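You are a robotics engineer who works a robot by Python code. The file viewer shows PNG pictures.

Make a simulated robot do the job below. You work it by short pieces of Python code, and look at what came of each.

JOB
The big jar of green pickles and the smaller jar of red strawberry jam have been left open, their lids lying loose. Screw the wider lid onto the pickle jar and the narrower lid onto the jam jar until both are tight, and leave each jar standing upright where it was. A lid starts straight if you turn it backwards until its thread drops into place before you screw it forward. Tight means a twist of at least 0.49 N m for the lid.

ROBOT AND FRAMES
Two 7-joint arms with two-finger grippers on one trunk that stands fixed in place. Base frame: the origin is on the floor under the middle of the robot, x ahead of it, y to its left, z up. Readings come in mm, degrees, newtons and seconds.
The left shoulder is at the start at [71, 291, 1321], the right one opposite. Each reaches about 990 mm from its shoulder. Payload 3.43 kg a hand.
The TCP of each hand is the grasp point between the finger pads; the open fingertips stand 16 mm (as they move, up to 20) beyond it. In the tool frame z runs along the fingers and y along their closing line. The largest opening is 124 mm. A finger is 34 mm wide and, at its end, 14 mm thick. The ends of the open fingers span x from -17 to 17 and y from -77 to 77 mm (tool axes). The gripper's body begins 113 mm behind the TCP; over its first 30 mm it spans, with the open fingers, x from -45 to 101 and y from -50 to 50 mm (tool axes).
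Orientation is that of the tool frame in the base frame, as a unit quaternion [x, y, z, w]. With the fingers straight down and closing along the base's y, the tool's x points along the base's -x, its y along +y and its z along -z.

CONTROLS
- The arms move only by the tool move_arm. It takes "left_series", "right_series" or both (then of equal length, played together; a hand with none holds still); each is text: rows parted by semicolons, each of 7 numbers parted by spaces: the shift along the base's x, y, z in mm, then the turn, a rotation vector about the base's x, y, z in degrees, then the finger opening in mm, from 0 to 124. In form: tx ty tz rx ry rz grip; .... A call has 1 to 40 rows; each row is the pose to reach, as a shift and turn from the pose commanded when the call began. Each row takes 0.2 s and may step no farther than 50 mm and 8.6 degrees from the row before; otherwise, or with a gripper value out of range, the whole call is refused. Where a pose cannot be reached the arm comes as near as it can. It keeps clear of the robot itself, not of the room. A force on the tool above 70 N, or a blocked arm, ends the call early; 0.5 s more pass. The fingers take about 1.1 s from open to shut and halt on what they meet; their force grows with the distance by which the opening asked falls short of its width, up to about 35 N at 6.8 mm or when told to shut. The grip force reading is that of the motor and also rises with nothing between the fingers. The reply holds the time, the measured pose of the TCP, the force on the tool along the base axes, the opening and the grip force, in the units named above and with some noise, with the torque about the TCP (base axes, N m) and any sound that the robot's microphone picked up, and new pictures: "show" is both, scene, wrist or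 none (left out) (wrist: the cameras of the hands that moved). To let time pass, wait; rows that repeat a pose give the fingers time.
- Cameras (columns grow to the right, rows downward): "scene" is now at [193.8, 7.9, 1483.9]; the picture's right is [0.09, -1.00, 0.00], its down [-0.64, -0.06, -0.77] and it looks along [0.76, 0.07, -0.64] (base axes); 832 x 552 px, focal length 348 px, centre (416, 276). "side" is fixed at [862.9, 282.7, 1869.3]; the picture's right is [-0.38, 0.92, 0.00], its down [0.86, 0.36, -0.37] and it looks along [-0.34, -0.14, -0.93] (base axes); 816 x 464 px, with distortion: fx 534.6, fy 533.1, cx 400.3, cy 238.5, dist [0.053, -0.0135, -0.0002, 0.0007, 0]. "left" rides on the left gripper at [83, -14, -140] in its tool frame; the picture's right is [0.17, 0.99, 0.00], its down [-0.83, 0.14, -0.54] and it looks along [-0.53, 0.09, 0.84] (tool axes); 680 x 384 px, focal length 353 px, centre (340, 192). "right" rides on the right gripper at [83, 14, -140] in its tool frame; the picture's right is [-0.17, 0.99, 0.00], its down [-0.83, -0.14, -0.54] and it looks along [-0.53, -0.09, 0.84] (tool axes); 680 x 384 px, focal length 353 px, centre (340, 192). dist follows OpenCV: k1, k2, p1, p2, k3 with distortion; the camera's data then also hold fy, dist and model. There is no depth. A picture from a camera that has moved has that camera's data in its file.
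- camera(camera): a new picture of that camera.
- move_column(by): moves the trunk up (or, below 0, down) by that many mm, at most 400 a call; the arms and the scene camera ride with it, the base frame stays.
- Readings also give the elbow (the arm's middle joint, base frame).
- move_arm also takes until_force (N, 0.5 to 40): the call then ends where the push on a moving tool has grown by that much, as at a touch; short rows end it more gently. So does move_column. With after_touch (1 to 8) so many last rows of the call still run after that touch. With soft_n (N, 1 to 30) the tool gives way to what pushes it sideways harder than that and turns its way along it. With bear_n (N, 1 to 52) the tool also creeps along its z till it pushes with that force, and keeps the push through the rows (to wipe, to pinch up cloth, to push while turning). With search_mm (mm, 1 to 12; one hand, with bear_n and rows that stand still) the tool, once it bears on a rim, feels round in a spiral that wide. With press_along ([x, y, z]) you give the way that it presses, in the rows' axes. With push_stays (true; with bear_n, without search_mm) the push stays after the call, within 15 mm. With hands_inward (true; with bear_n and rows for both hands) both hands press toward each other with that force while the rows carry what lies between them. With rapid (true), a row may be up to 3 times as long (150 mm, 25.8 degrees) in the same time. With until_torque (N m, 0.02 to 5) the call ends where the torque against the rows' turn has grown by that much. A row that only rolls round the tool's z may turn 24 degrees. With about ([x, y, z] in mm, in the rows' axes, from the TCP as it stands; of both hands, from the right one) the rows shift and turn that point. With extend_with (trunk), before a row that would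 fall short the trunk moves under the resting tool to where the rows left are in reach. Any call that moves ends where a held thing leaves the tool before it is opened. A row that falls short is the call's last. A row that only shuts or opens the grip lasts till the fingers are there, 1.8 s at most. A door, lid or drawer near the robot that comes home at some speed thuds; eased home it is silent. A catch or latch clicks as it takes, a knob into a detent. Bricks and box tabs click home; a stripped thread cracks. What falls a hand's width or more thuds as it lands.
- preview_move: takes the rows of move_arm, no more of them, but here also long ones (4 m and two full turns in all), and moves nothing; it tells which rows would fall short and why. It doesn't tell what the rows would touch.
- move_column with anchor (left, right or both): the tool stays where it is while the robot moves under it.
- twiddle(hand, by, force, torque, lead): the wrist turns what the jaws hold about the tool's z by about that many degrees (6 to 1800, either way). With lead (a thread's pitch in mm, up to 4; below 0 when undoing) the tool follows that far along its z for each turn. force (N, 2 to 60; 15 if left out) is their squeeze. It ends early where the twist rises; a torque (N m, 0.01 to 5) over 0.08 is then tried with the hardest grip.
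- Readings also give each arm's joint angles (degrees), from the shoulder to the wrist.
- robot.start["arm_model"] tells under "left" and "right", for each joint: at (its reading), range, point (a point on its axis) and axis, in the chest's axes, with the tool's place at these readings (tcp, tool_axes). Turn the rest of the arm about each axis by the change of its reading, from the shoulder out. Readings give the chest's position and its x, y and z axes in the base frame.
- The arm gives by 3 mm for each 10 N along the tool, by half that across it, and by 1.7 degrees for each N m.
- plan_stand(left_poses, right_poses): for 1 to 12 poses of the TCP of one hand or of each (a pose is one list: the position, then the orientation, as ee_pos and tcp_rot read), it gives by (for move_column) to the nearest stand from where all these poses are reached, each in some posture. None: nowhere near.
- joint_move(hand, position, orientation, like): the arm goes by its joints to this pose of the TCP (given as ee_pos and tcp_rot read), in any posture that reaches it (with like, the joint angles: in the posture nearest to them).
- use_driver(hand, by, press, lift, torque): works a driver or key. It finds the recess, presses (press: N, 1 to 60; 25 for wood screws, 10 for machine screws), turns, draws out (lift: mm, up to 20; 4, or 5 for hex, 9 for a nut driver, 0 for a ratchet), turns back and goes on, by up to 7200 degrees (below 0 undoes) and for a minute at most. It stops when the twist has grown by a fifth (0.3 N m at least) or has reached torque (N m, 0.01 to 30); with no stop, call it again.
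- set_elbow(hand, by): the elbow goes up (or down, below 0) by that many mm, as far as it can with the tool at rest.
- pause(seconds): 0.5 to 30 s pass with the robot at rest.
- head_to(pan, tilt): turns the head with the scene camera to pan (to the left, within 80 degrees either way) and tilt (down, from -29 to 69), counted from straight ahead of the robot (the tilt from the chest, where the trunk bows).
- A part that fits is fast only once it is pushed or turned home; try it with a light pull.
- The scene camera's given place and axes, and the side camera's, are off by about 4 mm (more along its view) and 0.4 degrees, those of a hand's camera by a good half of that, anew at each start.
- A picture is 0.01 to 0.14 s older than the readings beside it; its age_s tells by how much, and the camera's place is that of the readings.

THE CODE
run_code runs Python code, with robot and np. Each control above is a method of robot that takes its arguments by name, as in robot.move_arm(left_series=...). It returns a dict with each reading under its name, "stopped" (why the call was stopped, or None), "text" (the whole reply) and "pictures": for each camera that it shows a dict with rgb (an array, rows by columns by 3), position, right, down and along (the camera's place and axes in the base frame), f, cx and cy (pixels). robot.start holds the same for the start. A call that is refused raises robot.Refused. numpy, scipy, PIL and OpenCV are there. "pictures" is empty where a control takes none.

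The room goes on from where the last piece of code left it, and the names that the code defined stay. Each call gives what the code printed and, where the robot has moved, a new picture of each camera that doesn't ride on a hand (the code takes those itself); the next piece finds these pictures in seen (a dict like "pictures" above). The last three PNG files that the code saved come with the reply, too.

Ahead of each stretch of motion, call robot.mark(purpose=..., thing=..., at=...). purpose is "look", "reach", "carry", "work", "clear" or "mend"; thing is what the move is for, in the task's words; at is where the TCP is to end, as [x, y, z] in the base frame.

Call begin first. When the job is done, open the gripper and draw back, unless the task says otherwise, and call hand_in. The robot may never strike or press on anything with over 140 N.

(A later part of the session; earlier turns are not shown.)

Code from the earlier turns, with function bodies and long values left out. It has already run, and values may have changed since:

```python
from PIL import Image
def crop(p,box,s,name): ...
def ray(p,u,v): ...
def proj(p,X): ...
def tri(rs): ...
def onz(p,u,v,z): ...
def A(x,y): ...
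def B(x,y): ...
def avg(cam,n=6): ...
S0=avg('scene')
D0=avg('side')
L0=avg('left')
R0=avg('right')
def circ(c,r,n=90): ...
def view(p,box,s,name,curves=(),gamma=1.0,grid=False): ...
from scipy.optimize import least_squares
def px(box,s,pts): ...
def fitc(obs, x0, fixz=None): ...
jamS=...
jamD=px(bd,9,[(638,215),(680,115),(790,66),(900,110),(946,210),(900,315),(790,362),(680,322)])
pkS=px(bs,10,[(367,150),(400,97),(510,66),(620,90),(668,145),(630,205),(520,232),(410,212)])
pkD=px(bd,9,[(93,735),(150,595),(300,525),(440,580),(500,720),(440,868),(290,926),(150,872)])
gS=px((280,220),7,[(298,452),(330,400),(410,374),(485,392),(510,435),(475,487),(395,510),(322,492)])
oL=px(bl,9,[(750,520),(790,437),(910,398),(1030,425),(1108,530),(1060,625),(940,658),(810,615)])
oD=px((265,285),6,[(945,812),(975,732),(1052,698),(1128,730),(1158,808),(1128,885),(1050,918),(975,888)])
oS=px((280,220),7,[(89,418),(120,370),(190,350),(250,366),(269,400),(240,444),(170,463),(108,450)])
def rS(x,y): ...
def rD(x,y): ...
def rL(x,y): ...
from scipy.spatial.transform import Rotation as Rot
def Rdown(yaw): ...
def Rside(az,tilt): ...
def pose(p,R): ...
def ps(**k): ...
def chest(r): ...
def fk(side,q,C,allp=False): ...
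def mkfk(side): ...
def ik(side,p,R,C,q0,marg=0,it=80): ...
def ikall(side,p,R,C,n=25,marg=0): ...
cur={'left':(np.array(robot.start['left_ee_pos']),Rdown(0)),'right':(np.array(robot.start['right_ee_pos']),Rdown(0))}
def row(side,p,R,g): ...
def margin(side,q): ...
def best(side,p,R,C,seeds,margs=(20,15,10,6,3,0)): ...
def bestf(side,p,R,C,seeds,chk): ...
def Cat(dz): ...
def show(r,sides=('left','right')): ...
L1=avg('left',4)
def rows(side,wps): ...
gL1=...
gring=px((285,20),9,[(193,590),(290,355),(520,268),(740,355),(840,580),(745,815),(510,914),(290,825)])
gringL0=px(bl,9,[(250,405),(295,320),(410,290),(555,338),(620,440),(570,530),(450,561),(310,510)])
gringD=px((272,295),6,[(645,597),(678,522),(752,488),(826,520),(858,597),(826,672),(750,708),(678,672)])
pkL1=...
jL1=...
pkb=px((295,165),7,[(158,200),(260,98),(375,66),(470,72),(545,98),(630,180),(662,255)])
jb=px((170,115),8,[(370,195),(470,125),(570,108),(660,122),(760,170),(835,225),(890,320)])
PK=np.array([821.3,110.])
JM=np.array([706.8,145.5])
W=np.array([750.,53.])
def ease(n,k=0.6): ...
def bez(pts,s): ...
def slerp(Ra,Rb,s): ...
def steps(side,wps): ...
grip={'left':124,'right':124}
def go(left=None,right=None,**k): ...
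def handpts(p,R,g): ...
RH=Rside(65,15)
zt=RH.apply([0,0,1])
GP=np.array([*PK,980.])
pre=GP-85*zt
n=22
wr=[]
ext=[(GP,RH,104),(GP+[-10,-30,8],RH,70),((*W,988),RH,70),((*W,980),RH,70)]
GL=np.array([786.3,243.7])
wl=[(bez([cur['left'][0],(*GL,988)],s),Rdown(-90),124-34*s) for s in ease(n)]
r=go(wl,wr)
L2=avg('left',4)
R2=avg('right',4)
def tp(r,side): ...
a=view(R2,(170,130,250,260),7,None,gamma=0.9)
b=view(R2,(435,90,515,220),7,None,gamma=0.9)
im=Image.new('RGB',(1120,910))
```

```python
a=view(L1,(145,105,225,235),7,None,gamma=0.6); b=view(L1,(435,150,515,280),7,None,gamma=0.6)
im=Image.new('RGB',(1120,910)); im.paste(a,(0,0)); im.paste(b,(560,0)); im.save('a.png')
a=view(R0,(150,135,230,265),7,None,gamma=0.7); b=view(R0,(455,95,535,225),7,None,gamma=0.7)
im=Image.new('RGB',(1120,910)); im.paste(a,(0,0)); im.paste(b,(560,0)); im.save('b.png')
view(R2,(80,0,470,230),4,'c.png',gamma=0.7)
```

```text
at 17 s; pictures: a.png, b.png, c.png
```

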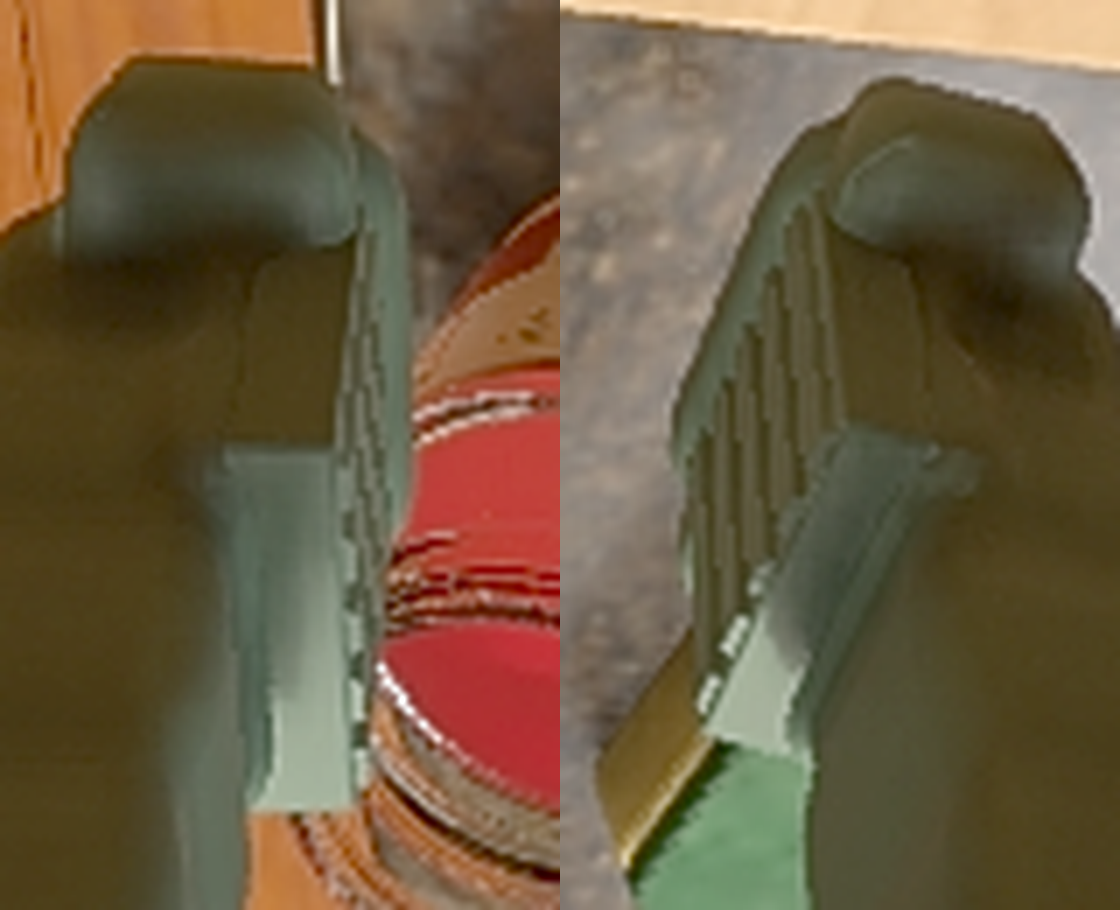

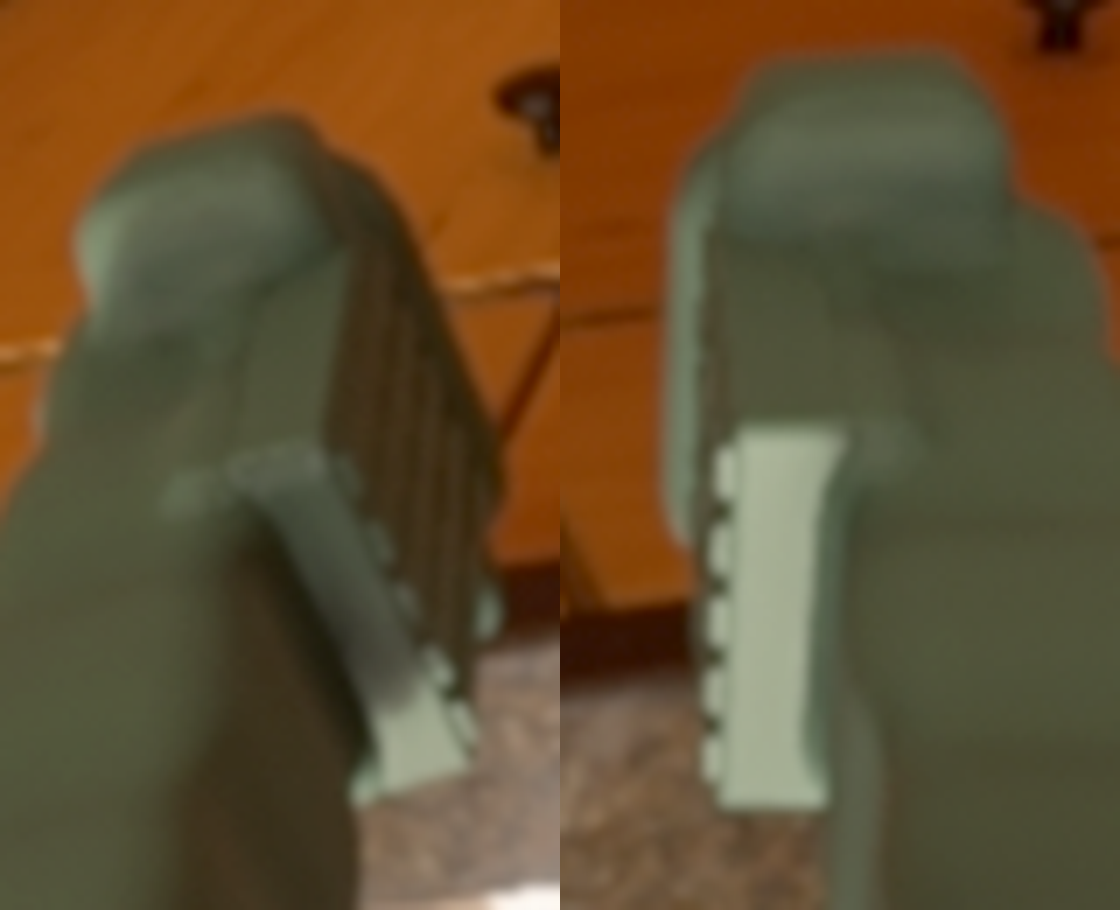

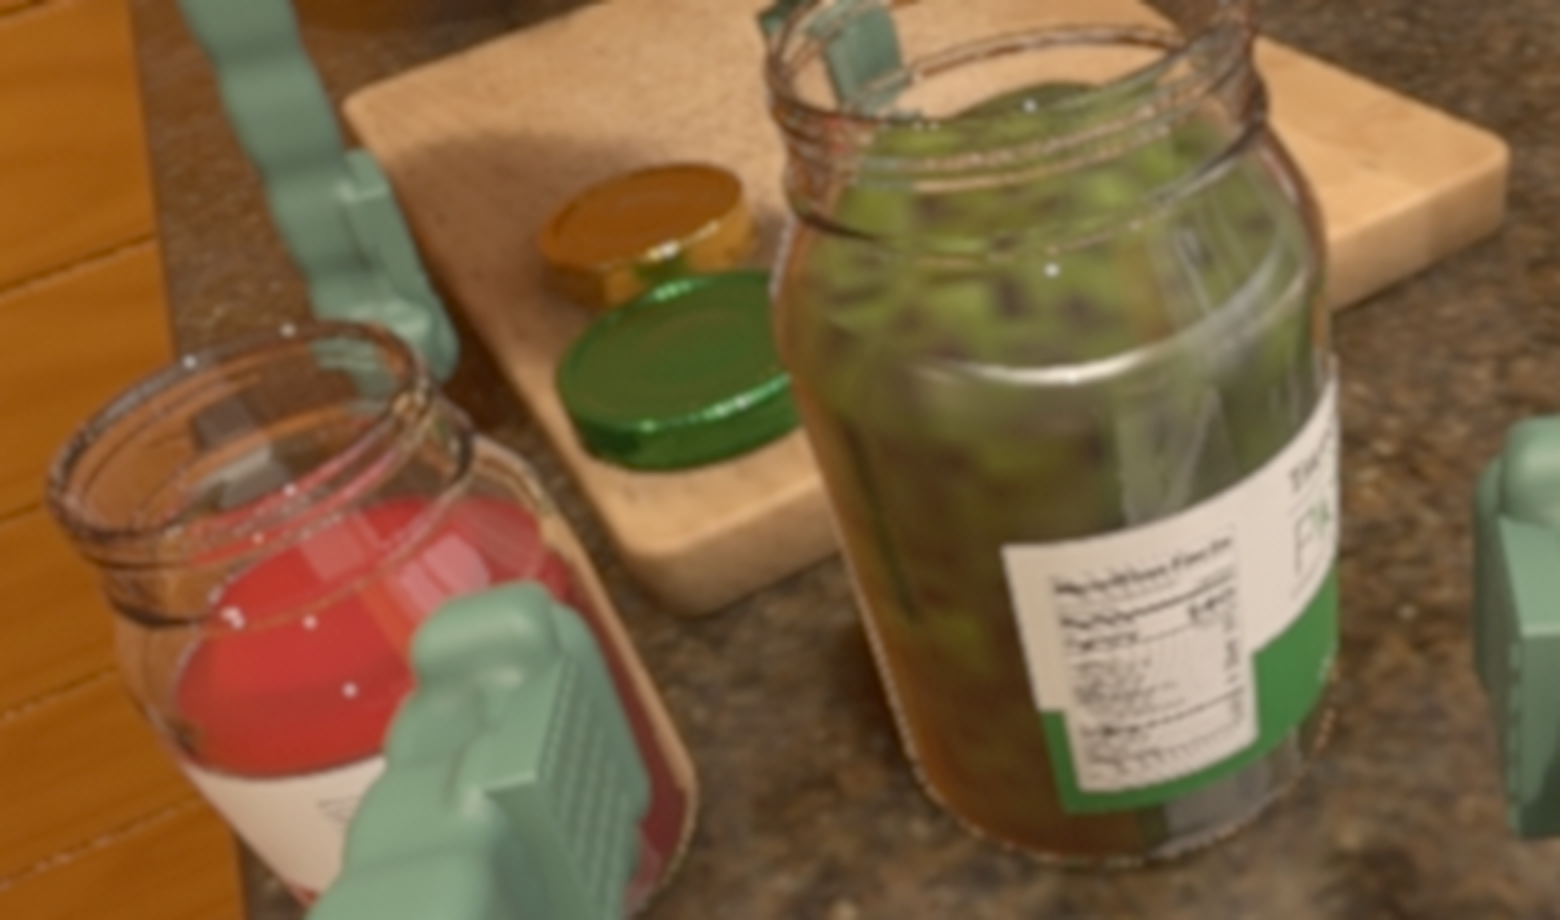

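```python
def camM(p):
    M=np.stack([p['right'],p['down'],p['along']],1); U,_,Vt=np.linalg.svd(M); return U@Vt
NOM={}
for s in ['left','right']:
    ts=[];Ms=[]
    for i in range(8):
        rr=robot.camera(camera=s); p=rr['pictures'][s]
        if s+'_ee_pos' not in rr: rr=r
        P_,R_=tp(rr,s); ts.append(R_.inv().apply(p['position']-P_)); Ms.append(R_.as_matrix().T@camM(p))
    U,_,Vt=np.linalg.svd(np.mean(Ms,0)); NOM[s]=(np.mean(ts,0),U@Vt); print(s,NOM[s][0],np.std(ts,0),NOM[s][1].round(4))
print(rr.keys())
def toolcam(s):
    t,M=NOM[s]; return dict(position=t,right=M[:,0],down=M[:,1],along=M[:,2],f=353.3,cx=340.,cy=192.)
def corr(p,e):
    M=camM(p); q=dict(p); q['position']=np.array(p['position'])+M@e[:3]; M2=M@Rot.from_rotvec(np.radians(e[3:6])).as_matrix()
    q['right'],q['down'],q['along']=M2.T; return q
def cdist(p,pts,c,rad):
    uv=proj(p,circ(c,rad,241)); a=uv[:-1];d=uv[1:]-a; out=[]
    cen=uv.mean(0)
    for q in pts:
        t=np.clip(((q-a)*d).sum(1)/(d*d).sum(1),0,1); v=q-a-t[:,None]*d; k=np.argmin((v*v).sum(1))
        nrm=np.array([d[k,1],-d[k,0]])/np.linalg.norm(d[k]); out.append(v[k]@nrm)
    return np.array(out)
def pads(bA,bB,A,B): return np.vstack([px(bA,7,A),px(bB,7,np.array(B)-[560,0])])
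PADS=[('left','124',pads((145,105),(435,150),[(333,449),(353,811)],[(846,425),(706,736)])),
      ('left','90',pads((180,105),(405,140),[(331,460),(331,819)],[(843,449),(723,757)])),
      ('right','124',pads((150,135),(455,95),[(320,445),(469,765)],[(738,426),(722,808)])),
      ('right','104',pads((170,130),(435,90),[(306,453),(449,770)],[(742,478),(735,837)]))]
gringL2=px((270,65),7,[(137,540),(170,400),(270,275),(400,215),(510,204),(640,224),(770,310),(855,420),(884,550),(820,735),(690,850),(520,886),(350,850),(200,735)])
goutL2=px((270,65),7,[(71,540),(100,670),(200,820),(350,908),(520,937),(700,900),(840,795),(925,665),(951,530)])
gbotL2=px((270,65),7,[(130,290),(230,175),(370,98),(510,76),(660,102),(790,185),(890,310)])
jR2=px((80,0),4,[(52,490),(95,425),(190,362),(290,332),(370,333),(418,385),(385,455),(290,512),(180,540),(90,535)])
pkR2=px((80,0),4,[(772,65),(800,100),(870,122),(950,122),(1060,104),(1160,68),(1230,20)])
pkbR2=px((80,0),4,[(925,790),(1000,848),(1110,866),(1220,845),(1300,785)])
CIRC=[('left',L0,gringL0,'gring',.6),('left',L1,gring,'gring',.3),('left',L2,gringL2,'gring',.3),('side',D0,gringD,'gring',.5),
 ('left',L1,gL1,'gout',.4),('left',L2,goutL2,'gout',.4),('left',L2,gbotL2,'gbot',.5),('scene',S0,gS,'gout',.8),
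 ('left',L1,pkL1,'pk',.6),('scene',S0,pkS,'pk',.9),('side',D0,pkD,'pk',.9),('right',R2,pkR2,'pk',1.),
 ('left',L1,jL1,'jm',.6),('scene',S0,jamS,'jm',.9),('side',D0,jamD,'jm',.9),('right',R2,jR2,'jm',1.),
 ('left',L1,pkb,'pkb',.7),('right',R2,pkbR2,'pkb',1.),('left',L1,jb,'jmb',.7),
 ('left',L0,oL,'gold',.8),('side',D0,oD,'gold',.8),('scene',S0,oS,'gold',.8)]
X0=dict(left=np.zeros(6),right=np.zeros(6),scene=np.zeros(6),side=np.zeros(6),a=np.array([13.]),p124=np.array([58,-15.]),p90=np.array([43,-13.]),p104=np.array([50,-14.]),
  g=np.array([786.3,243.7]),gring=np.array([955,29.]),gout=np.array([953,34.]),gbot=np.array([941.]),pkc=PK.copy(),pk=np.array([1050.,31]),jmc=JM.copy(),jm=np.array([1020,27.]),pkb=np.array([925,40.]),jmb=np.array([925,36.]),goldc=np.array([795,322.]),gold=np.array([954,29.]))
def unpack(x,X0):
    o={};i=0
    for k,v in X0.items(): o[k]=x[i:i+len(v)]; i+=len(v)
    return o
def getc(o,n):
    if n=='gbot': return [*o['g'],o['gbot'][0]],o['gout'][1]
    c={'gring':'g','gout':'g','pk':'pkc','pkb':'pkc','jm':'jmc','jmb':'jmc','gold':'goldc'}[n]
    return [*o[c],o[n][0]],o[n][1]
def resid(x,verbose=False):
    o=unpack(x,X0); out=[]
    for k,(a,b) in dict(left=(1.6,.2),right=(1.6,.2),scene=(3,.3),side=(3,.3)).items(): out+= [o[k][:3]/a,o[k][3:]/b]
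    for s,k,pts in PADS:
        b,c=o['p'+k];a=o['a'][0]
        e=(proj(corr(toolcam(s),o[s]),np.array([(a,-b,c),(-a,-b,c),(a,b,c),(-a,b,c)]))-pts).ravel(); out.append(e/.5)
        if verbose: print(s,k,e.round(1))
    for s,p,pts,n,sg in CIRC:
        c,rad=getc(o,n); e=cdist(corr(p,o[s]),pts,c,rad); out.append(e/sg*np.sqrt(5/len(pts)))
        if verbose: print(s,n,e.std().round(2),e.mean().round(2))
    return np.concatenate(out)
sol=least_squares(resid,np.concatenate(list(X0.values())),diff_step=1e-5,x_scale=1.0)
O=unpack(sol.x,X0); sd=unpack(np.sqrt(np.diag(np.linalg.inv(sol.jac.T@sol.jac))),X0)
for k in O: print(k,O[k].round(2),'+-',sd[k].round(2))
_=resid(sol.x,True)
```

```text
left [  81.60230859  -14.10230859 -139.83564683] [0.00000000e+00 0.00000000e+00 2.84217094e-14] [[ 0.1652 -0.8309 -0.5314]
 [ 0.9863  0.1398  0.0881]
 [ 0.0011 -0.5386  0.8425]]
right [  83.7258596    12.55752345 -139.54565217] [0.00000000e+00 0.00000000e+00 2.84217094e-14] [[-0.166  -0.8286 -0.5347]
 [ 0.9861 -0.1415 -0.0869]
 [-0.0037 -0.5417  0.8406]]
dict_keys(['stopped', 'text', 'time_s', 'left_ee_pos', 'left_tcp_rot', 'left_force', 'left_ft_torque', 'left_gripper_width', 'left_grasp_force', 'left_joint angles', 'left_elbow', 'right_ee_pos', 'right_tcp_rot', 'right_force', 'right_ft_torque', 'right_gripper_width', 'right_grasp_force', 'right_joint angles', 'right_elbow', "left joints allow a turn about the tool's z of", "right joints allow a turn about the tool's z of", 'trunk travel left (down, up)', 'chest position', 'chest axes', 'head pan, tilt', 'pictures'])
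left [ 1.95 -1.85 -0.21  0.    0.29 -0.19] +- [0.2  0.5  0.76 0.06 0.07 0.07]
right [ 2.03  3.97  1.17 -0.02 -0.16 -0.08] +- [0.42 0.62 0.79 0.17 0.15 0.07]
scene [ 0.68 -0.06  0.89 -0.03  0.05 -0.07] +- [2.36 2.34 2.71 0.18 0.17 0.24]
side [-2.54 -0.64 -4.84 -0.23 -0.04 -0.12] +- [2.51 2.47 2.48 0.16 0.17 0.22]
a [12.08] +- [0.1]
p124 [ 55.18 -24.57] +- [0.34 0.72]
p90 [ 43.08 -22.5 ] +- [0.29 0.74]
p104 [ 48.26 -23.26] +- [0.32 0.74]
g [789.99 244.87] +- [0.14 0.43]
gring [949.11  29.41] +- [0.74 0.1 ]
gout [949.09  34.61] +- [0.78 0.16]
gbot [934.13] +- [1.23]
pkc [826.15 107.52] +- [0.29 0.59]
pk [1045.98   31.61] +- [0.43 0.22]
jmc [709.73 144.03] +- [0.34 0.59]
jm [1014.65   27.05] +- [0.46 0.2 ]
pkb [917.09  41.65] +- [1.16 0.55]
jmb [919.52  37.27] +- [2.31 0.85]
goldc [799.37 324.5 ] +- [0.93 0.71]
gold [949.16  29.11] +- [1.31 0.39]
left 124 [-0.2  0.1  0.  -0.1  0.5 -0.1 -0.4  0.1]
left 90 [-0.1  0.7 -0.2 -0.3  0.5 -0.8 -0.6  0.3]
right 124 [ 0.3 -0.1  0.5 -0.1  0.5  1.   0.  -0.8]
right 104 [ 0.  -0.5 -0.5  0.2 -0.2 -0.2 -0.2  0.4]
left gring 0.17 0.06
left gring 0.2 0.04
left gring 0.54 -0.07
side gring 0.37 0.26
left gout 0.19 0.06
left gout 0.38 0.03
left gbot 0.46 -0.12
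scene gout 0.27 -0.07
left pk 0.35 0.27
scene pk 0.27 -0.47
side pk 0.92 -1.15
right pk 0.54 0.35
left jm 0.46 0.2
scene jm 0.33 -0.46
side jm 0.4 -0.26
right jm 1.54 -0.39
left pkb 0.3 0.22
right pkb 0.48 -0.32
left jmb 0.32 0.0
left gold 0.26 -0.2
side gold 0.44 0.29
scene gold 0.31 -0.28
at 17 s; pictures: none, as the robot has not moved
```

```python
print(rr['text'])
TP={'L0':tp(robot.start,'left'),'R0':tp(robot.start,'right'),'L1':(np.array([785.0,244.3,1101.4]),Rot.from_quat([0.706,0.708,0,0.003])),'L2':tp(r,'left'),'R2':tp(r,'right')}
for k,p in dict(L0=L0,R0=R0,L1=L1,L2=L2,R2=R2).items():
    P_,R_=TP[k]; print(k,R_.inv().apply(p['position']-P_).round(1),(R_.as_matrix().T@camM(p))[:,2].round(4),(R_.as_matrix().T@camM(p))[:,0].round(4))
for k in ['left','right']:
    P_,R_=tp(robot.start,k); p=robot.start['pictures'][k]; print(k,R_.inv().apply(p['position']-P_).round(1))
```

```text
time_s: 16.9
left_ee_pos: [786.3, 244.0, 988.3]
left_tcp_rot: [0.707, 0.707, 0.0, 0.001]
left_force: [0.1, 0.2, -0.5]
left_ft_torque: [0.03, 0.0, 0.01]
left_gripper_width: 89.8
left_grasp_force: 0.0
left_joint angles: [99.0, -7.2, -4.7, 19.1, 41.1, -94.0, -122.7]
left_elbow: [444.7, 235.4, 1246.3]
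right_ee_pos: [785.8, 35.4, 1002.3]
right_tcp_rot: [0.667, 0.427, 0.515, -0.328]
right_force: [-0.2, -0.1, -0.6]
right_ft_torque: [0.01, 0.0, 0.0]
right_gripper_width: 104.4
right_grasp_force: 0.1
right_joint angles: [86.8, 17.6, -72.5, 58.0, -20.0, 19.0, -126.1]
right_elbow: [404.0, -379.3, 1149.5]
left joints allow a turn about the tool's z of: [120.0, -290.0]
right joints allow a turn about the tool's z of: [280.0, -100.0]
trunk travel left (down, up): [-475.0, 116.0]
chest position: [52.1, 0.7, 1330.6]
chest axes: [[0.9043, 0.0, -0.4269], [0.0, 1.0, -0.0001], [0.4269, 0.0001, 0.9043]]
head pan, tilt: [5.2, 39.8]
L0 [  82.2  -14.9 -138.2] [-0.5335  0.0875  0.8413] [0.1657 0.9862 0.0025]
R0 [  83.    13.2 -139.4] [-0.5317 -0.0886  0.8423] [-1.631e-01  9.866e-01  8.000e-04]
L1 [  81.3  -14.  -138.1] [-0.531   0.0883  0.8428] [1.649e-01 9.863e-01 6.000e-04]
L2 [  81.6  -14.1 -139.8] [-0.5314  0.0881  0.8425] [0.1652 0.9863 0.0011]
R2 [  83.7   12.6 -139.5] [-0.5347 -0.0869  0.8406] [-0.166   0.9861 -0.0037]
left [  82.2  -14.9 -138.2]
right [  83.    13.2 -139.4]
at 17 s; pictures: none, as the robot has not moved
```

```python
def orth(M): U,_,Vt=np.linalg.svd(np.array(M,float)); return U@Vt
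NOM={'left':(np.array([82.6,-14,-139.6]),orth(np.array([[0.1654,0.9862,0],[-0.8307,0.1393,-0.539],[-0.5316,0.0892,0.8423]]).T)),
     'right':(np.array([82.6,14,-139.6]),orth(np.array([[-0.1654,0.9862,0],[-0.8307,-0.1393,-0.539],[-0.5316,-0.0892,0.8423]]).T))}
PICS=dict(L0=L0,L1=L1,L2=L2,R2=R2)
X0b=dict(X0); X0b.update({k:np.zeros(6) for k in PICS}); X0b.update(p124=np.array([55,-24.]),p90=np.array([43,-22.]),p104=np.array([48,-23.]))
def pname(p): 
    for k,v in PICS.items():
        if v is p: return k
def resid(x,verbose=False):
    o=unpack(x,X0b); out=[]
    for k,(a,b) in dict(left=(2,.2),right=(2,.2),scene=(3,.3),side=(3,.3)).items(): out+= [o[k][:3]/a,o[k][3:]/b]
    for k in PICS: out+=[o[k][:3]/.7,o[k][3:]/.08]
    for s,k,pts in PADS:
        b,c=o['p'+k];a=o['a'][0]
        e=(proj(corr(toolcam(s),o[s]),np.array([(a,-b,c),(-a,-b,c),(a,b,c),(-a,b,c)]))-pts).ravel(); out.append(e/.5)
        if verbose: print(s,k,e.round(1))
    for s,p,pts,n,sg in CIRC:
        k=pname(p); c,rad=getc(o,n); e=cdist(corr(p,o[s]+(o[k] if k else 0)),pts,c,rad); out.append(e/sg*np.sqrt(5/len(pts)))
        if verbose: print(s,n,e.std().round(2),e.mean().round(2))
    return np.concatenate(out)
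def gn(f,x,it=8,h=1e-2):
    x=x.copy()
    for i in range(it):
        f0=f(x); J=np.stack([(f(x+h*e)-f0)/h for e in np.eye(len(x))],1)
        dx=np.linalg.lstsq(J,-f0,rcond=None)[0]; x+=dx
        if np.abs(dx).max()<0.02: break
    return x,J,(f(x)**2).sum()
x,J,c=gn(resid,np.concatenate(list(X0b.values()))); print(c)
O=unpack(x,X0b); sd=unpack(np.sqrt(np.diag(np.linalg.inv(J.T@J))),X0b)
for k in O: print(k,O[k].round(2),'+-',sd[k].round(2))
_=resid(x,True)
```

```text
106.03582335917883
left [ 1.91 -1.25  0.6   0.06  0.15 -0.2 ] +- [0.35 0.82 1.02 0.13 0.12 0.07]
right [ 0.45  3.35  1.35  0.02 -0.01  0.06] +- [0.46 0.78 1.03 0.17 0.16 0.07]
scene [ 0.25 -0.51  1.66 -0.04  0.08 -0.14] +- [2.37 2.35 2.72 0.18 0.18 0.26]
side [-2.23 -0.36 -3.04 -0.21 -0.06 -0.04] +- [2.51 2.48 2.56 0.16 0.17 0.22]
a [12.07] +- [0.13]
p124 [ 55.21 -23.79] +- [0.5  1.13]
p90 [ 43.12 -21.73] +- [0.41 1.15]
p104 [ 48.27 -22.46] +- [0.45 1.15]
g [789.64 244.2 ] +- [0.5  0.73]
gring [949.3   29.31] +- [1.31 0.17]
gout [949.2   34.51] +- [1.34 0.23]
gbot [934.47] +- [1.75]
pkc [825.25 107.93] +- [0.56 0.8 ]
pk [1046.76   31.48] +- [0.8  0.23]
jmc [709.54 144.28] +- [0.59 0.8 ]
jm [1015.68   26.93] +- [0.82 0.21]
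pkb [918.51  41.52] +- [1.42 0.57]
jmb [920.81  37.03] +- [2.45 0.86]
goldc [798.91 323.64] +- [1.04 0.93]
gold [949.54  29.05] +- [1.68 0.39]
L0 [ 0.02 -0.05  0.05  0.01  0.    0.  ] +- [0.65 0.65 0.69 0.07 0.07 0.08]
L1 [ 0.17  0.07 -0.06 -0.02  0.04  0.02] +- [0.5  0.54 0.57 0.07 0.07 0.08]
L2 [ 0.16  0.09  0.17 -0.   -0.01 -0.01] +- [0.49 0.55 0.57 0.08 0.08 0.08]
R2 [-0.56  0.14  0.07  0.01 -0.02 -0.03] +- [0.56 0.67 0.63 0.08 0.08 0.08]
left 124 [-0.1  0.2  0.2 -0.1  0.4 -0.1 -0.4  0. ]
left 90 [-0.1  0.7 -0.1 -0.3  0.5 -0.7 -0.6  0.3]
right 124 [ 0.2 -0.1  0.4  0.1  0.5  1.   0.1 -0.8]
right 104 [-0.  -0.5 -0.6  0.3 -0.3 -0.3 -0.2  0.4]
left gring 0.15 0.04
left gring 0.19 -0.01
left gring 0.52 -0.03
side gring 0.31 0.23
left gout 0.2 -0.0
left gout 0.37 0.07
left gbot 0.46 -0.11
scene gout 0.18 -0.08
left pk 0.39 0.36
scene pk 0.34 -0.48
side pk 0.73 -1.17
right pk 0.24 0.21
left jm 0.4 0.21
scene jm 0.23 -0.48
side jm 0.31 -0.29
right jm 1.34 -0.36
left pkb 0.26 0.31
right pkb 0.53 -0.45
left jmb 0.3 0.0
left gold 0.16 -0.19
side gold 0.41 0.29
scene gold 0.33 -0.28
at 17 s; pictures: none, as the robot has not moved
```

```python
from scipy.ndimage import map_coordinates,gaussian_filter
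def samp(img,uv): return map_coordinates(img,[uv[:,1]-.5,uv[:,0]-.5],order=1,mode='nearest')
def trace(p,c,rad,img,mode='min',span=2.0,angs=np.arange(0,360,10)):
    out=[]
    for a in np.radians(angs):
        rs=np.linspace(rad-span,rad+span,61); X=np.stack([c[0]+rs*np.cos(a),c[1]+rs*np.sin(a),np.full(61,c[2])],1)
        uv=proj(p,X); v=samp(img,uv)
        if mode=='min': w=np.clip(v.min()+0.5*(np.median(np.r_[v[:8],v[-8:]])-v.min())-v,0,None)
        else:
            g=np.gradient(gaussian_filter(v,2))*(1 if mode=='up' else -1); w=np.clip(g-0.6*g.max(),0,None)
        if w.sum()>0: out.append((uv*w[:,None]).sum(0)/w.sum())
    return np.array(out)
for nm,p,pts in [('L1',L1,gring),('L2',L2,gringL2)]:
    f,_=fitc([(p,pts)],[786,244,955,29],955); print(nm,f,_)
    t=trace(p,f[:3],f[3],p['rgb'].astype(float).mean(2),span=1.6); f2,e=fitc([(p,t)],f,955); print('  traced',f2,e,cdist(p,t,f2[:3],f2[3]).round(1))
    globals()['tr'+nm]=t
print(fitc([(L1,trL1),(L2,trL2)],[786,244,955,29]))
c2=corr(L2,O['left']+O['L2'])
view(c2,(270,65,415,210),7,'a.png',[circ(*getc(O,k)) for k in ['gring','gout','gbot']])
```

```text
L1 [786.8 244.3 955.   28.8] 0.12
  traced [786.8 244.3 955.   28.8] 0.08 [-0.3 -0.1 -0.1 -0.1  0.1  0.2 -0.   0.1  0.1 -0.1  0.2 -0.1  0.   0.1
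 -0.   0.1  0.1 -0.1 -0.1  0.1 -0.1 -0.1 -0.1 -0.  -0.1  0.  -0.2 -0.1
 -0.  -0.1  0.1 -0.1 -0.   0.   0.1  0.1]
L2 [787.  245.  955.   28.6] 0.28
  traced [787.1 245.1 955.   28.6] 0.05 [-0.  -0.   0.1 -0.1  0.1 -0.1 -0.   0.1  0.   0.1  0.3  0.1  0.  -0.
  0.1  0.2 -0.1  0.1 -0.1 -0.1  0.  -0.  -0.2 -0.  -0.1 -0.1 -0.2 -0.1
  0.   0.   0.1  0.1 -0.  -0.  -0.1 -0.2]
(array([787.2, 243.2, 951.1,  29.2]), np.float64(0.16))
at 17 s; pictures: a.png
```

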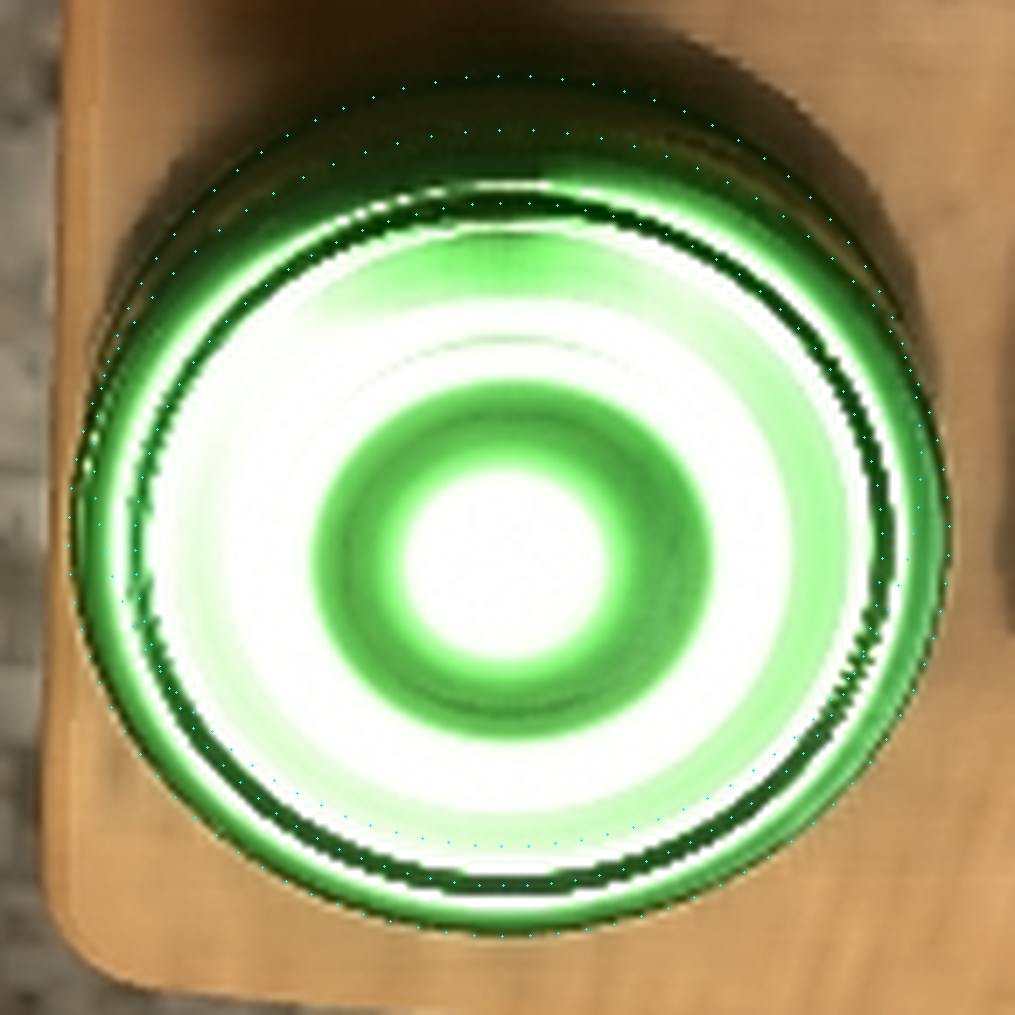

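```python
CIRC[1]=('left',L1,trL1,'gring',.15);CIRC[2]=('left',L2,trL2,'gring',.15)
x,J,c=gn(resid,x); print(c)
O=unpack(x,X0b); sd=unpack(np.sqrt(np.diag(np.linalg.inv(J.T@J))),X0b)
for k in O: print(k,O[k].round(2),'+-',sd[k].round(2))
def implied(p,s):
    t,M=NOM[s]; Rt=camM(p)@M.T; return p['position']-Rt@t,Rot.from_matrix(Rt)
for s,p,k,X in [('left',L2,'L2',[*O['g'],O['gring'][0]]),('right',R2,'R2',[*O['pkc'],980])]:
    P_,R_=implied(corr(p,O[k]),s); print(s,'implied tcp',P_.round(1),'read',r[s+'_ee_pos'],'cmd',cur[s][0].round(1),'target in cmd frame',(cur[s][0]+np.array(X)-P_).round(1), (R_*cur[s][1].inv()).as_rotvec(degrees=True).round(2))
```

```text
94.03960183518561
left [ 1.74 -1.46  0.59  0.03  0.21 -0.19] +- [0.34 0.81 1.01 0.13 0.12 0.07]
right [ 0.44  3.23  1.33  0.02 -0.    0.07] +- [0.46 0.78 1.03 0.17 0.16 0.07]
scene [ 0.23 -0.58  1.64 -0.04  0.07 -0.14] +- [2.37 2.36 2.72 0.18 0.18 0.26]
side [-2.27 -0.35 -3.14 -0.22 -0.05 -0.04] +- [2.51 2.48 2.56 0.16 0.17 0.22]
a [12.09] +- [0.12]
p124 [ 55.3  -23.57] +- [0.5  1.12]
p90 [ 43.19 -21.5 ] +- [0.41 1.14]
p104 [ 48.34 -22.24] +- [0.45 1.14]
g [789.79 244.37] +- [0.49 0.72]
gring [949.29  29.29] +- [1.29 0.15]
gout [949.18  34.5 ] +- [1.33 0.22]
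gbot [934.39] +- [1.71]
pkc [825.41 108.02] +- [0.55 0.79]
pk [1046.81   31.49] +- [0.8  0.23]
jmc [709.7  144.41] +- [0.59 0.79]
jm [1015.72   26.93] +- [0.82 0.21]
pkb [918.61  41.55] +- [1.42 0.57]
jmb [920.63  36.92] +- [2.44 0.86]
goldc [799.06 323.83] +- [1.04 0.93]
gold [949.55  29.05] +- [1.67 0.39]
L0 [-0.06 -0.02  0.03  0.   -0.01  0.  ] +- [0.65 0.65 0.69 0.07 0.07 0.08]
L1 [ 0.19  0.08 -0.13 -0.02  0.03  0.02] +- [0.5  0.54 0.56 0.07 0.07 0.08]
L2 [ 0.1   0.01  0.22 -0.01  0.01  0.  ] +- [0.48 0.55 0.53 0.08 0.08 0.08]
R2 [-0.51  0.12  0.11  0.01 -0.01 -0.03] +- [0.56 0.67 0.63 0.08 0.08 0.08]
left implied tcp [786.2 242.9 988.3] read [786.3, 244.0, 988.3] cmd [786.3 243.7 988. ] target in cmd frame [789.9 245.1 949. ] [-0.07 -0.02 -0.01]
right implied tcp [ 784.3   36.1 1002.9] read [785.8, 35.4, 1002.3] cmd [ 786.6   35.6 1002. ] target in cmd frame [827.7 107.5 979.1] [-0.01 -0.17  0.  ]
at 17 s; pictures: none, as the robot has not moved
```

```python
PK=np.array([825.8,107.9]); JM=np.array([709.7,144.4]); GL=np.array([789.9,245.0])
GP=np.array([826.6,107.6,975.])
ss=ease(7,0.7)
wr=[(bez([cur['right'][0],GP-45*zt,GP],s),RH,104) for s in ss]+[(GP,RH,104),(GP,RH,72)]
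wl=[(bez([cur['left'][0],(*GL,978),(*GL,960)],s),Rdown(-90),90-8*s) for s in ss]+[((*GL,960),Rdown(-90),82)]*2
print(robot.preview_move(left_series=rows('left',wl),right_series=rows('right',wr))['text'])
for p,R,g in wr:
    h=handpts(p,R,g); print(np.round(p),'djam',np.hypot(*(h[:,:2]-JM).T).min().round())
```

```text
every row is in reach
[ 790.   41. 1000.] djam 63.0
[796.  50. 995.] djam 58.0
[803.  63. 990.] djam 54.0
[811.  77. 985.] djam 54.0
[818.  91. 980.] djam 54.0
[824. 102. 977.] djam 54.0
[827. 108. 975.] djam 55.0
[827. 108. 975.] djam 55.0
[827. 108. 975.] djam 71.0
at 17 s; pictures: scene, side
```

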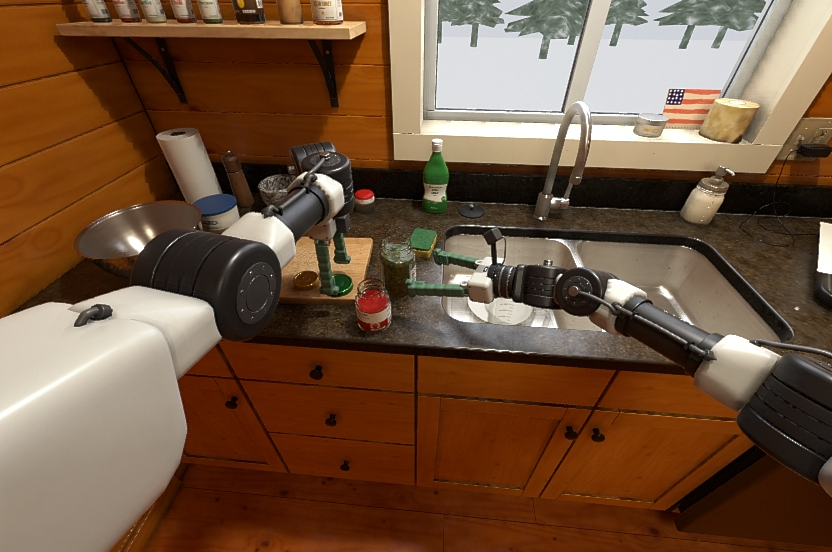

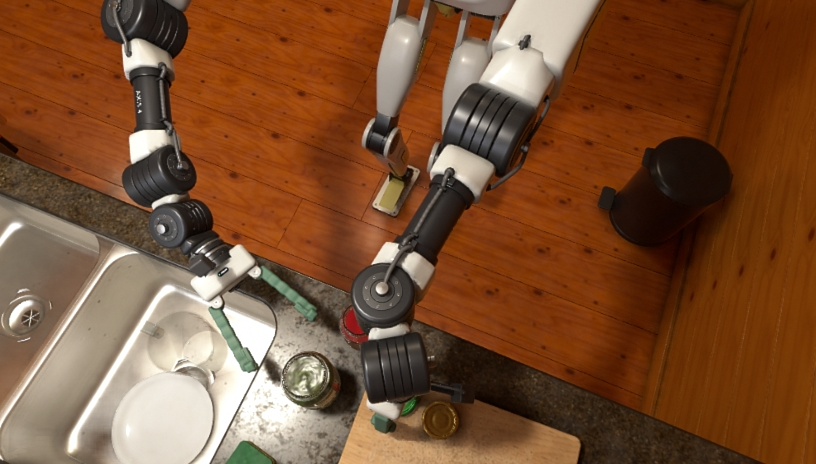

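```python
robot.mark(purpose="reach",thing="pickle jar and wider green lid",at=[827,108,975])
r=go(wl,wr); show(r); print([l for l in r['text'].split('\n') if 'sound' in l or 'heard' in l])
L3=avg('left',3);R3=avg('right',3)
eL=O['left'];eR=O['right']
view(corr(L3,eL),(0,0,680,384),2,'a.png',[circ(*getc(O,k)) for k in ['gring','gout','gbot']],gamma=0.8)
view(corr(R3,eR),(0,0,680,384),2,'b.png',[circ(*getc(O,k)) for k in ['pk','pkb','jm']],gamma=0.8)
```

```text
t 19.6 stopped None
  left [789.5, 245.4, 959.8] [0.706, 0.708, 0.002, 0.001] F [-0.6, 0.7, 0.0] T [0.0, -0.03, 0.02] w 81.6 g 0.0 q [98.1, -7.0, -1.9, 16.6, 34.3, -89.3, -117.0]
  right [825.5, 106.2, 977.0] [0.668, 0.426, 0.513, -0.33] F [-0.6, 1.8, 0.9] T [-0.05, 0.04, 0.04] w 82.5 g 33.4 q [91.9, -4.7, -79.2, 19.9, -16.3, 34.9, -126.6]
[]
at 20 s; pictures: scene, side, a.png, b.png
```

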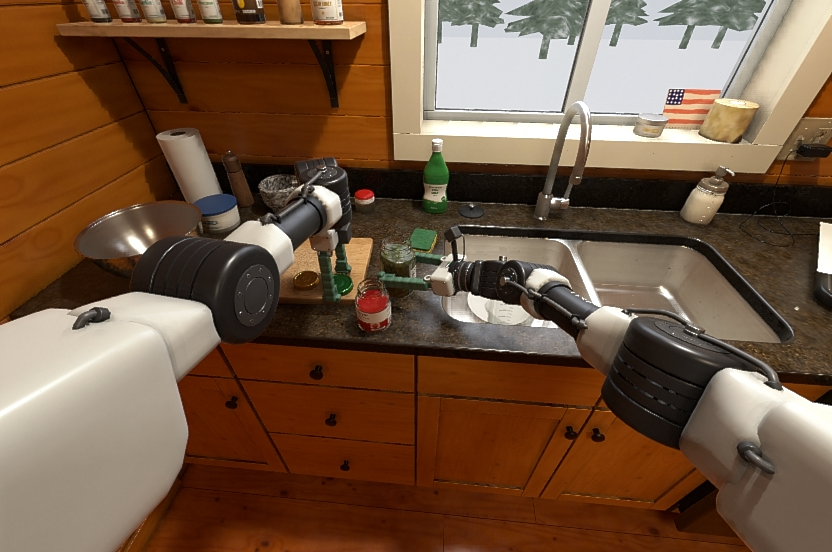

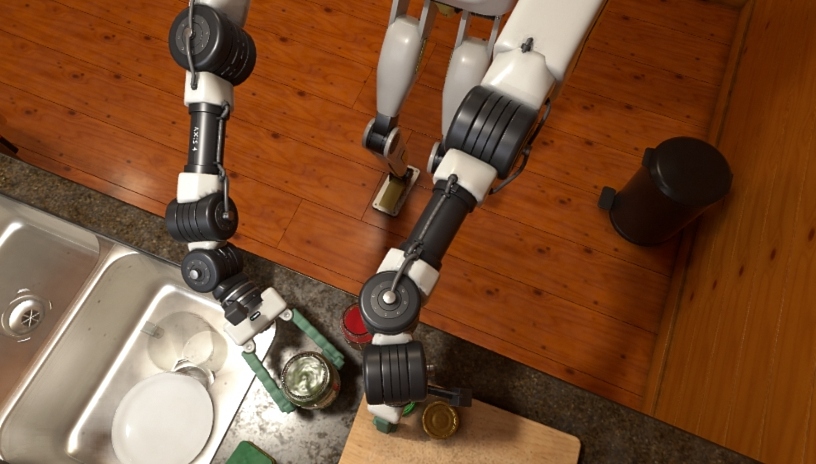

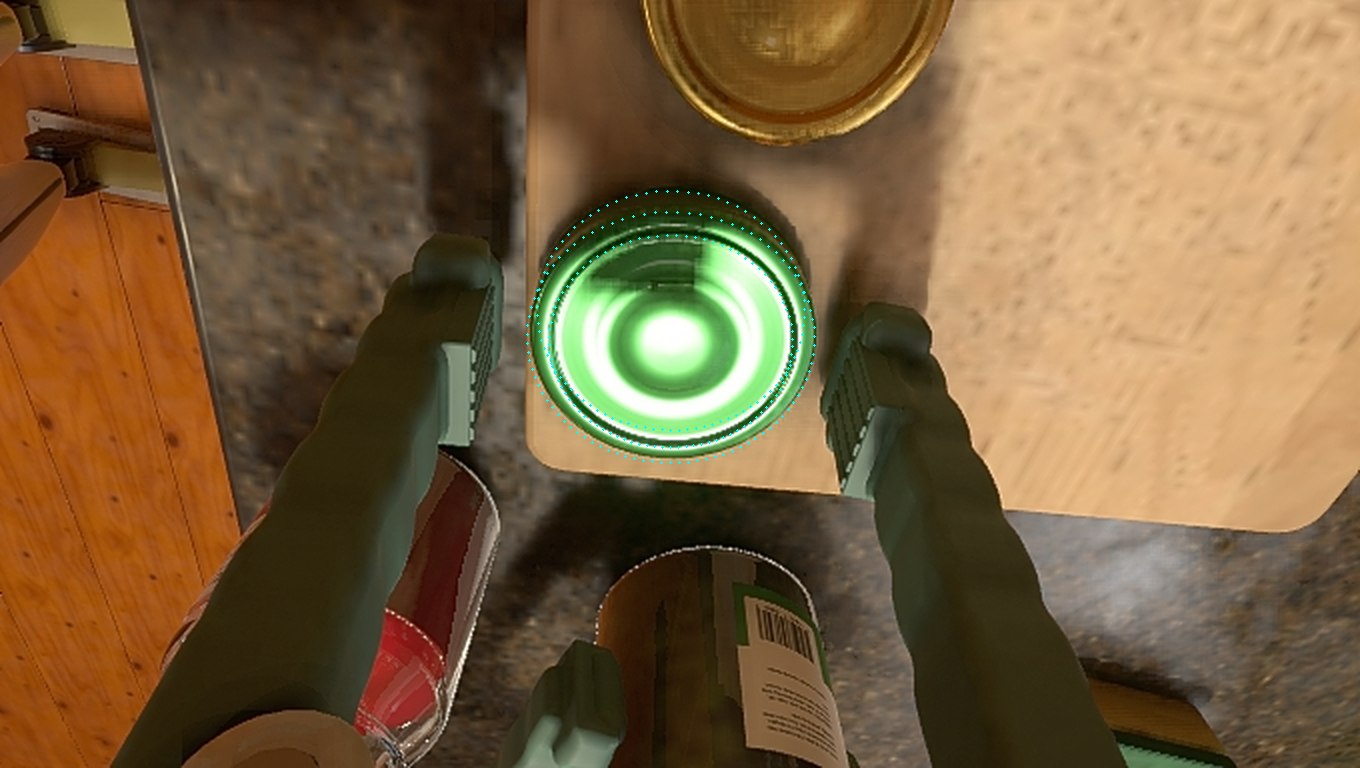

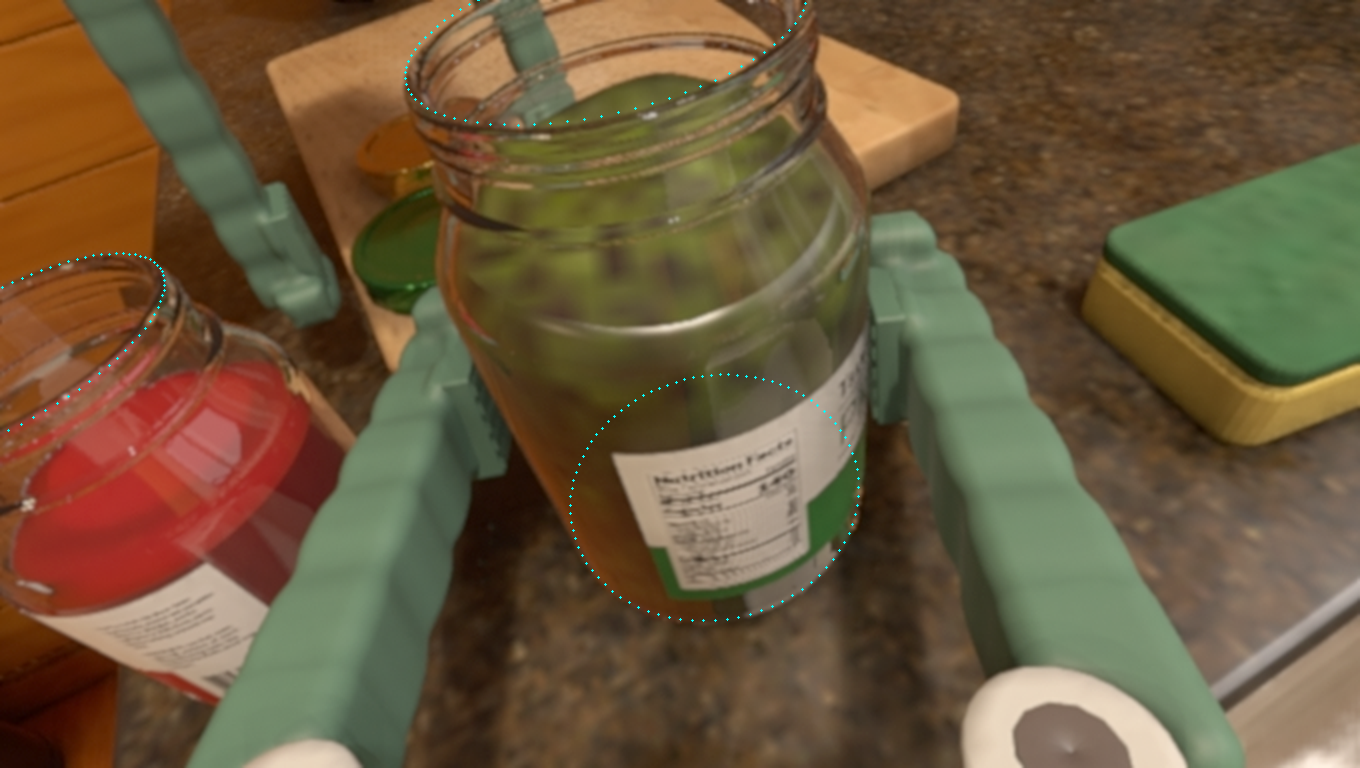

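```python
def tcam(s,p):
    q=corr(toolcam(s),O[s]); q['rgb']=p['rgb']; return q
def fitfix(p,pts,c0,rad):
    f=least_squares(lambda c:cdist(p,pts,c,rad),np.array(c0,float)+1e-3,diff_step=None,jac='3-point'); return f.x.round(2),f.fun.std().round(2)
def lid_in_tool(p,c0,rad,span=1.6,angs=np.arange(0,360,10)):
    q=tcam('left',p); img=p['rgb'].astype(float).mean(2); c=np.array(c0,float)
    for i in range(3):
        t=trace(q,c,rad,img,span=span,angs=angs); c,e=fitfix(q,t,c,rad)
        d=cdist(q,t,c,rad); t=t[np.abs(d)<max(0.4,2*np.median(np.abs(d)))]; c,e=fitfix(q,t,c,rad)
    return c,e,len(t)
print(lid_in_tool(L3,(0.8,0,10.5),29.29)); print(lid_in_tool(L2,(1,3.5,39),29.29)); print(lid_in_tool(L1,(0,4,151),29.29))
q=tcam('left',L3); c,_,_=lid_in_tool(L3,(0.8,0,10.5),29.29)
view(q,(190,85,480,260),4,'a.png',[circ(c,29.29),circ(c,34.5),circ(c+[0,0,14.8],34.5),np.array([[x,y,z] for x in (-17,0,17) for y in (-41,41) for z in (0,10,20)])],gamma=0.7)
```

```text
(array([ 0.07,  0.53, 10.81]), np.float64(0.14), 36)
(array([ 1.49,  3.62, 39.04]), np.float64(0.09), 36)
(array([  1.83,   3.98, 151.01]), np.float64(0.11), 36)
at 20 s; pictures: a.png
```

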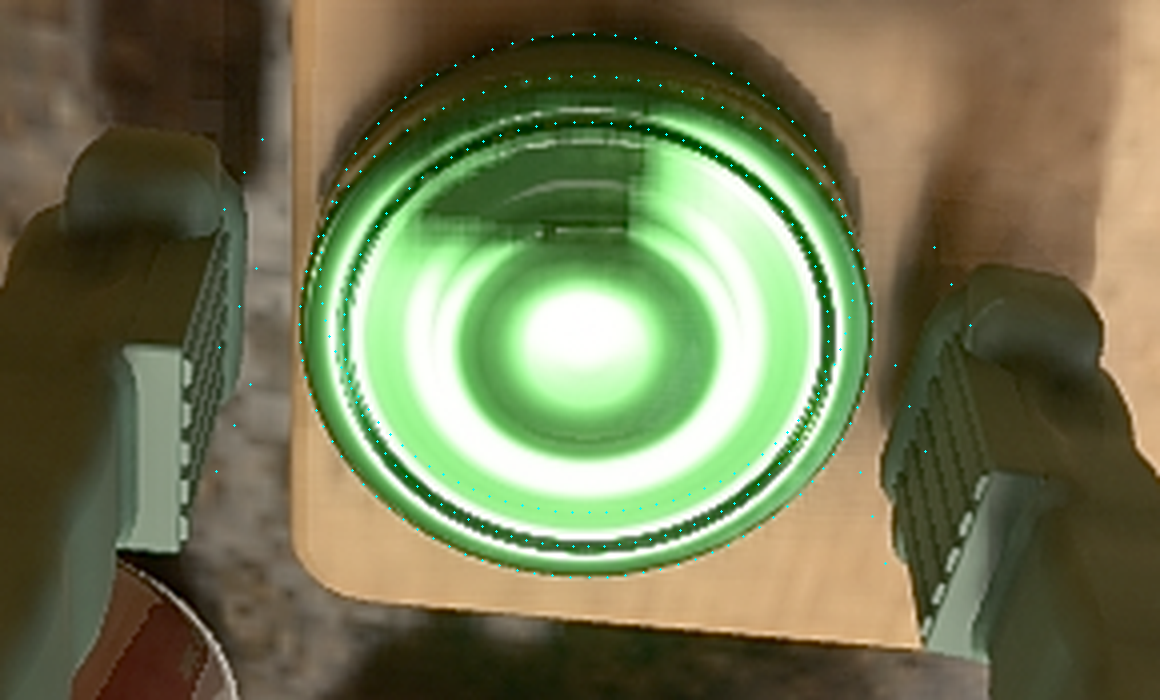

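```python
robot.mark(purpose="reach",thing="wider green lid",at=[790,245,956])
r=go([((790.1,245.0,957.8),Rdown(-90),82),((790.2,245.0,955.8),Rdown(-90),82)],until_force=4); show(r,['left'])
if r['stopped'] is None:
    r=go([(cur['left'][0],Rdown(-90),58)]); show(r)
L4=avg('left',3); c,e,k=lid_in_tool(L4,(0,0,6.5),29.29); print(c,e,k)
view(tcam('left',L4),(190,85,480,260),4,'a.png',[circ(c,29.29),circ(c,34.5),circ(c+[0,0,14.8],34.5)],gamma=0.7)
```

```text
t 20.4 stopped None
  left [790.2, 245.8, 955.8] [0.706, 0.708, 0.002, 0.001] F [0.1, -0.7, -0.4] T [-0.02, 0.01, -0.01] w 81.6 g 0.0 q [98.1, -6.9, -1.5, 16.0, 33.0, -88.6, -115.8]
t 21.4 stopped None
  left [789.7, 243.9, 955.5] [0.706, 0.708, 0.002, 0.001] F [0.3, -0.6, 0.8] T [0.0, 0.02, 0.01] w 70.1 g 34.8 q [98.0, -7.0, -1.5, 16.2, 33.3, -88.7, -116.1]
  right [825.5, 106.1, 977.0] [0.669, 0.426, 0.513, -0.329] F [-1.9, 2.9, 2.9] T [-0.16, -0.08, 0.08] w 82.5 g 32.5 q [91.9, -4.8, -79.2, 19.8, -16.3, 35.0, -126.5]
[ 0.29 -0.03  6.83] 0.18 36
at 21 s; pictures: scene, side, a.png
```

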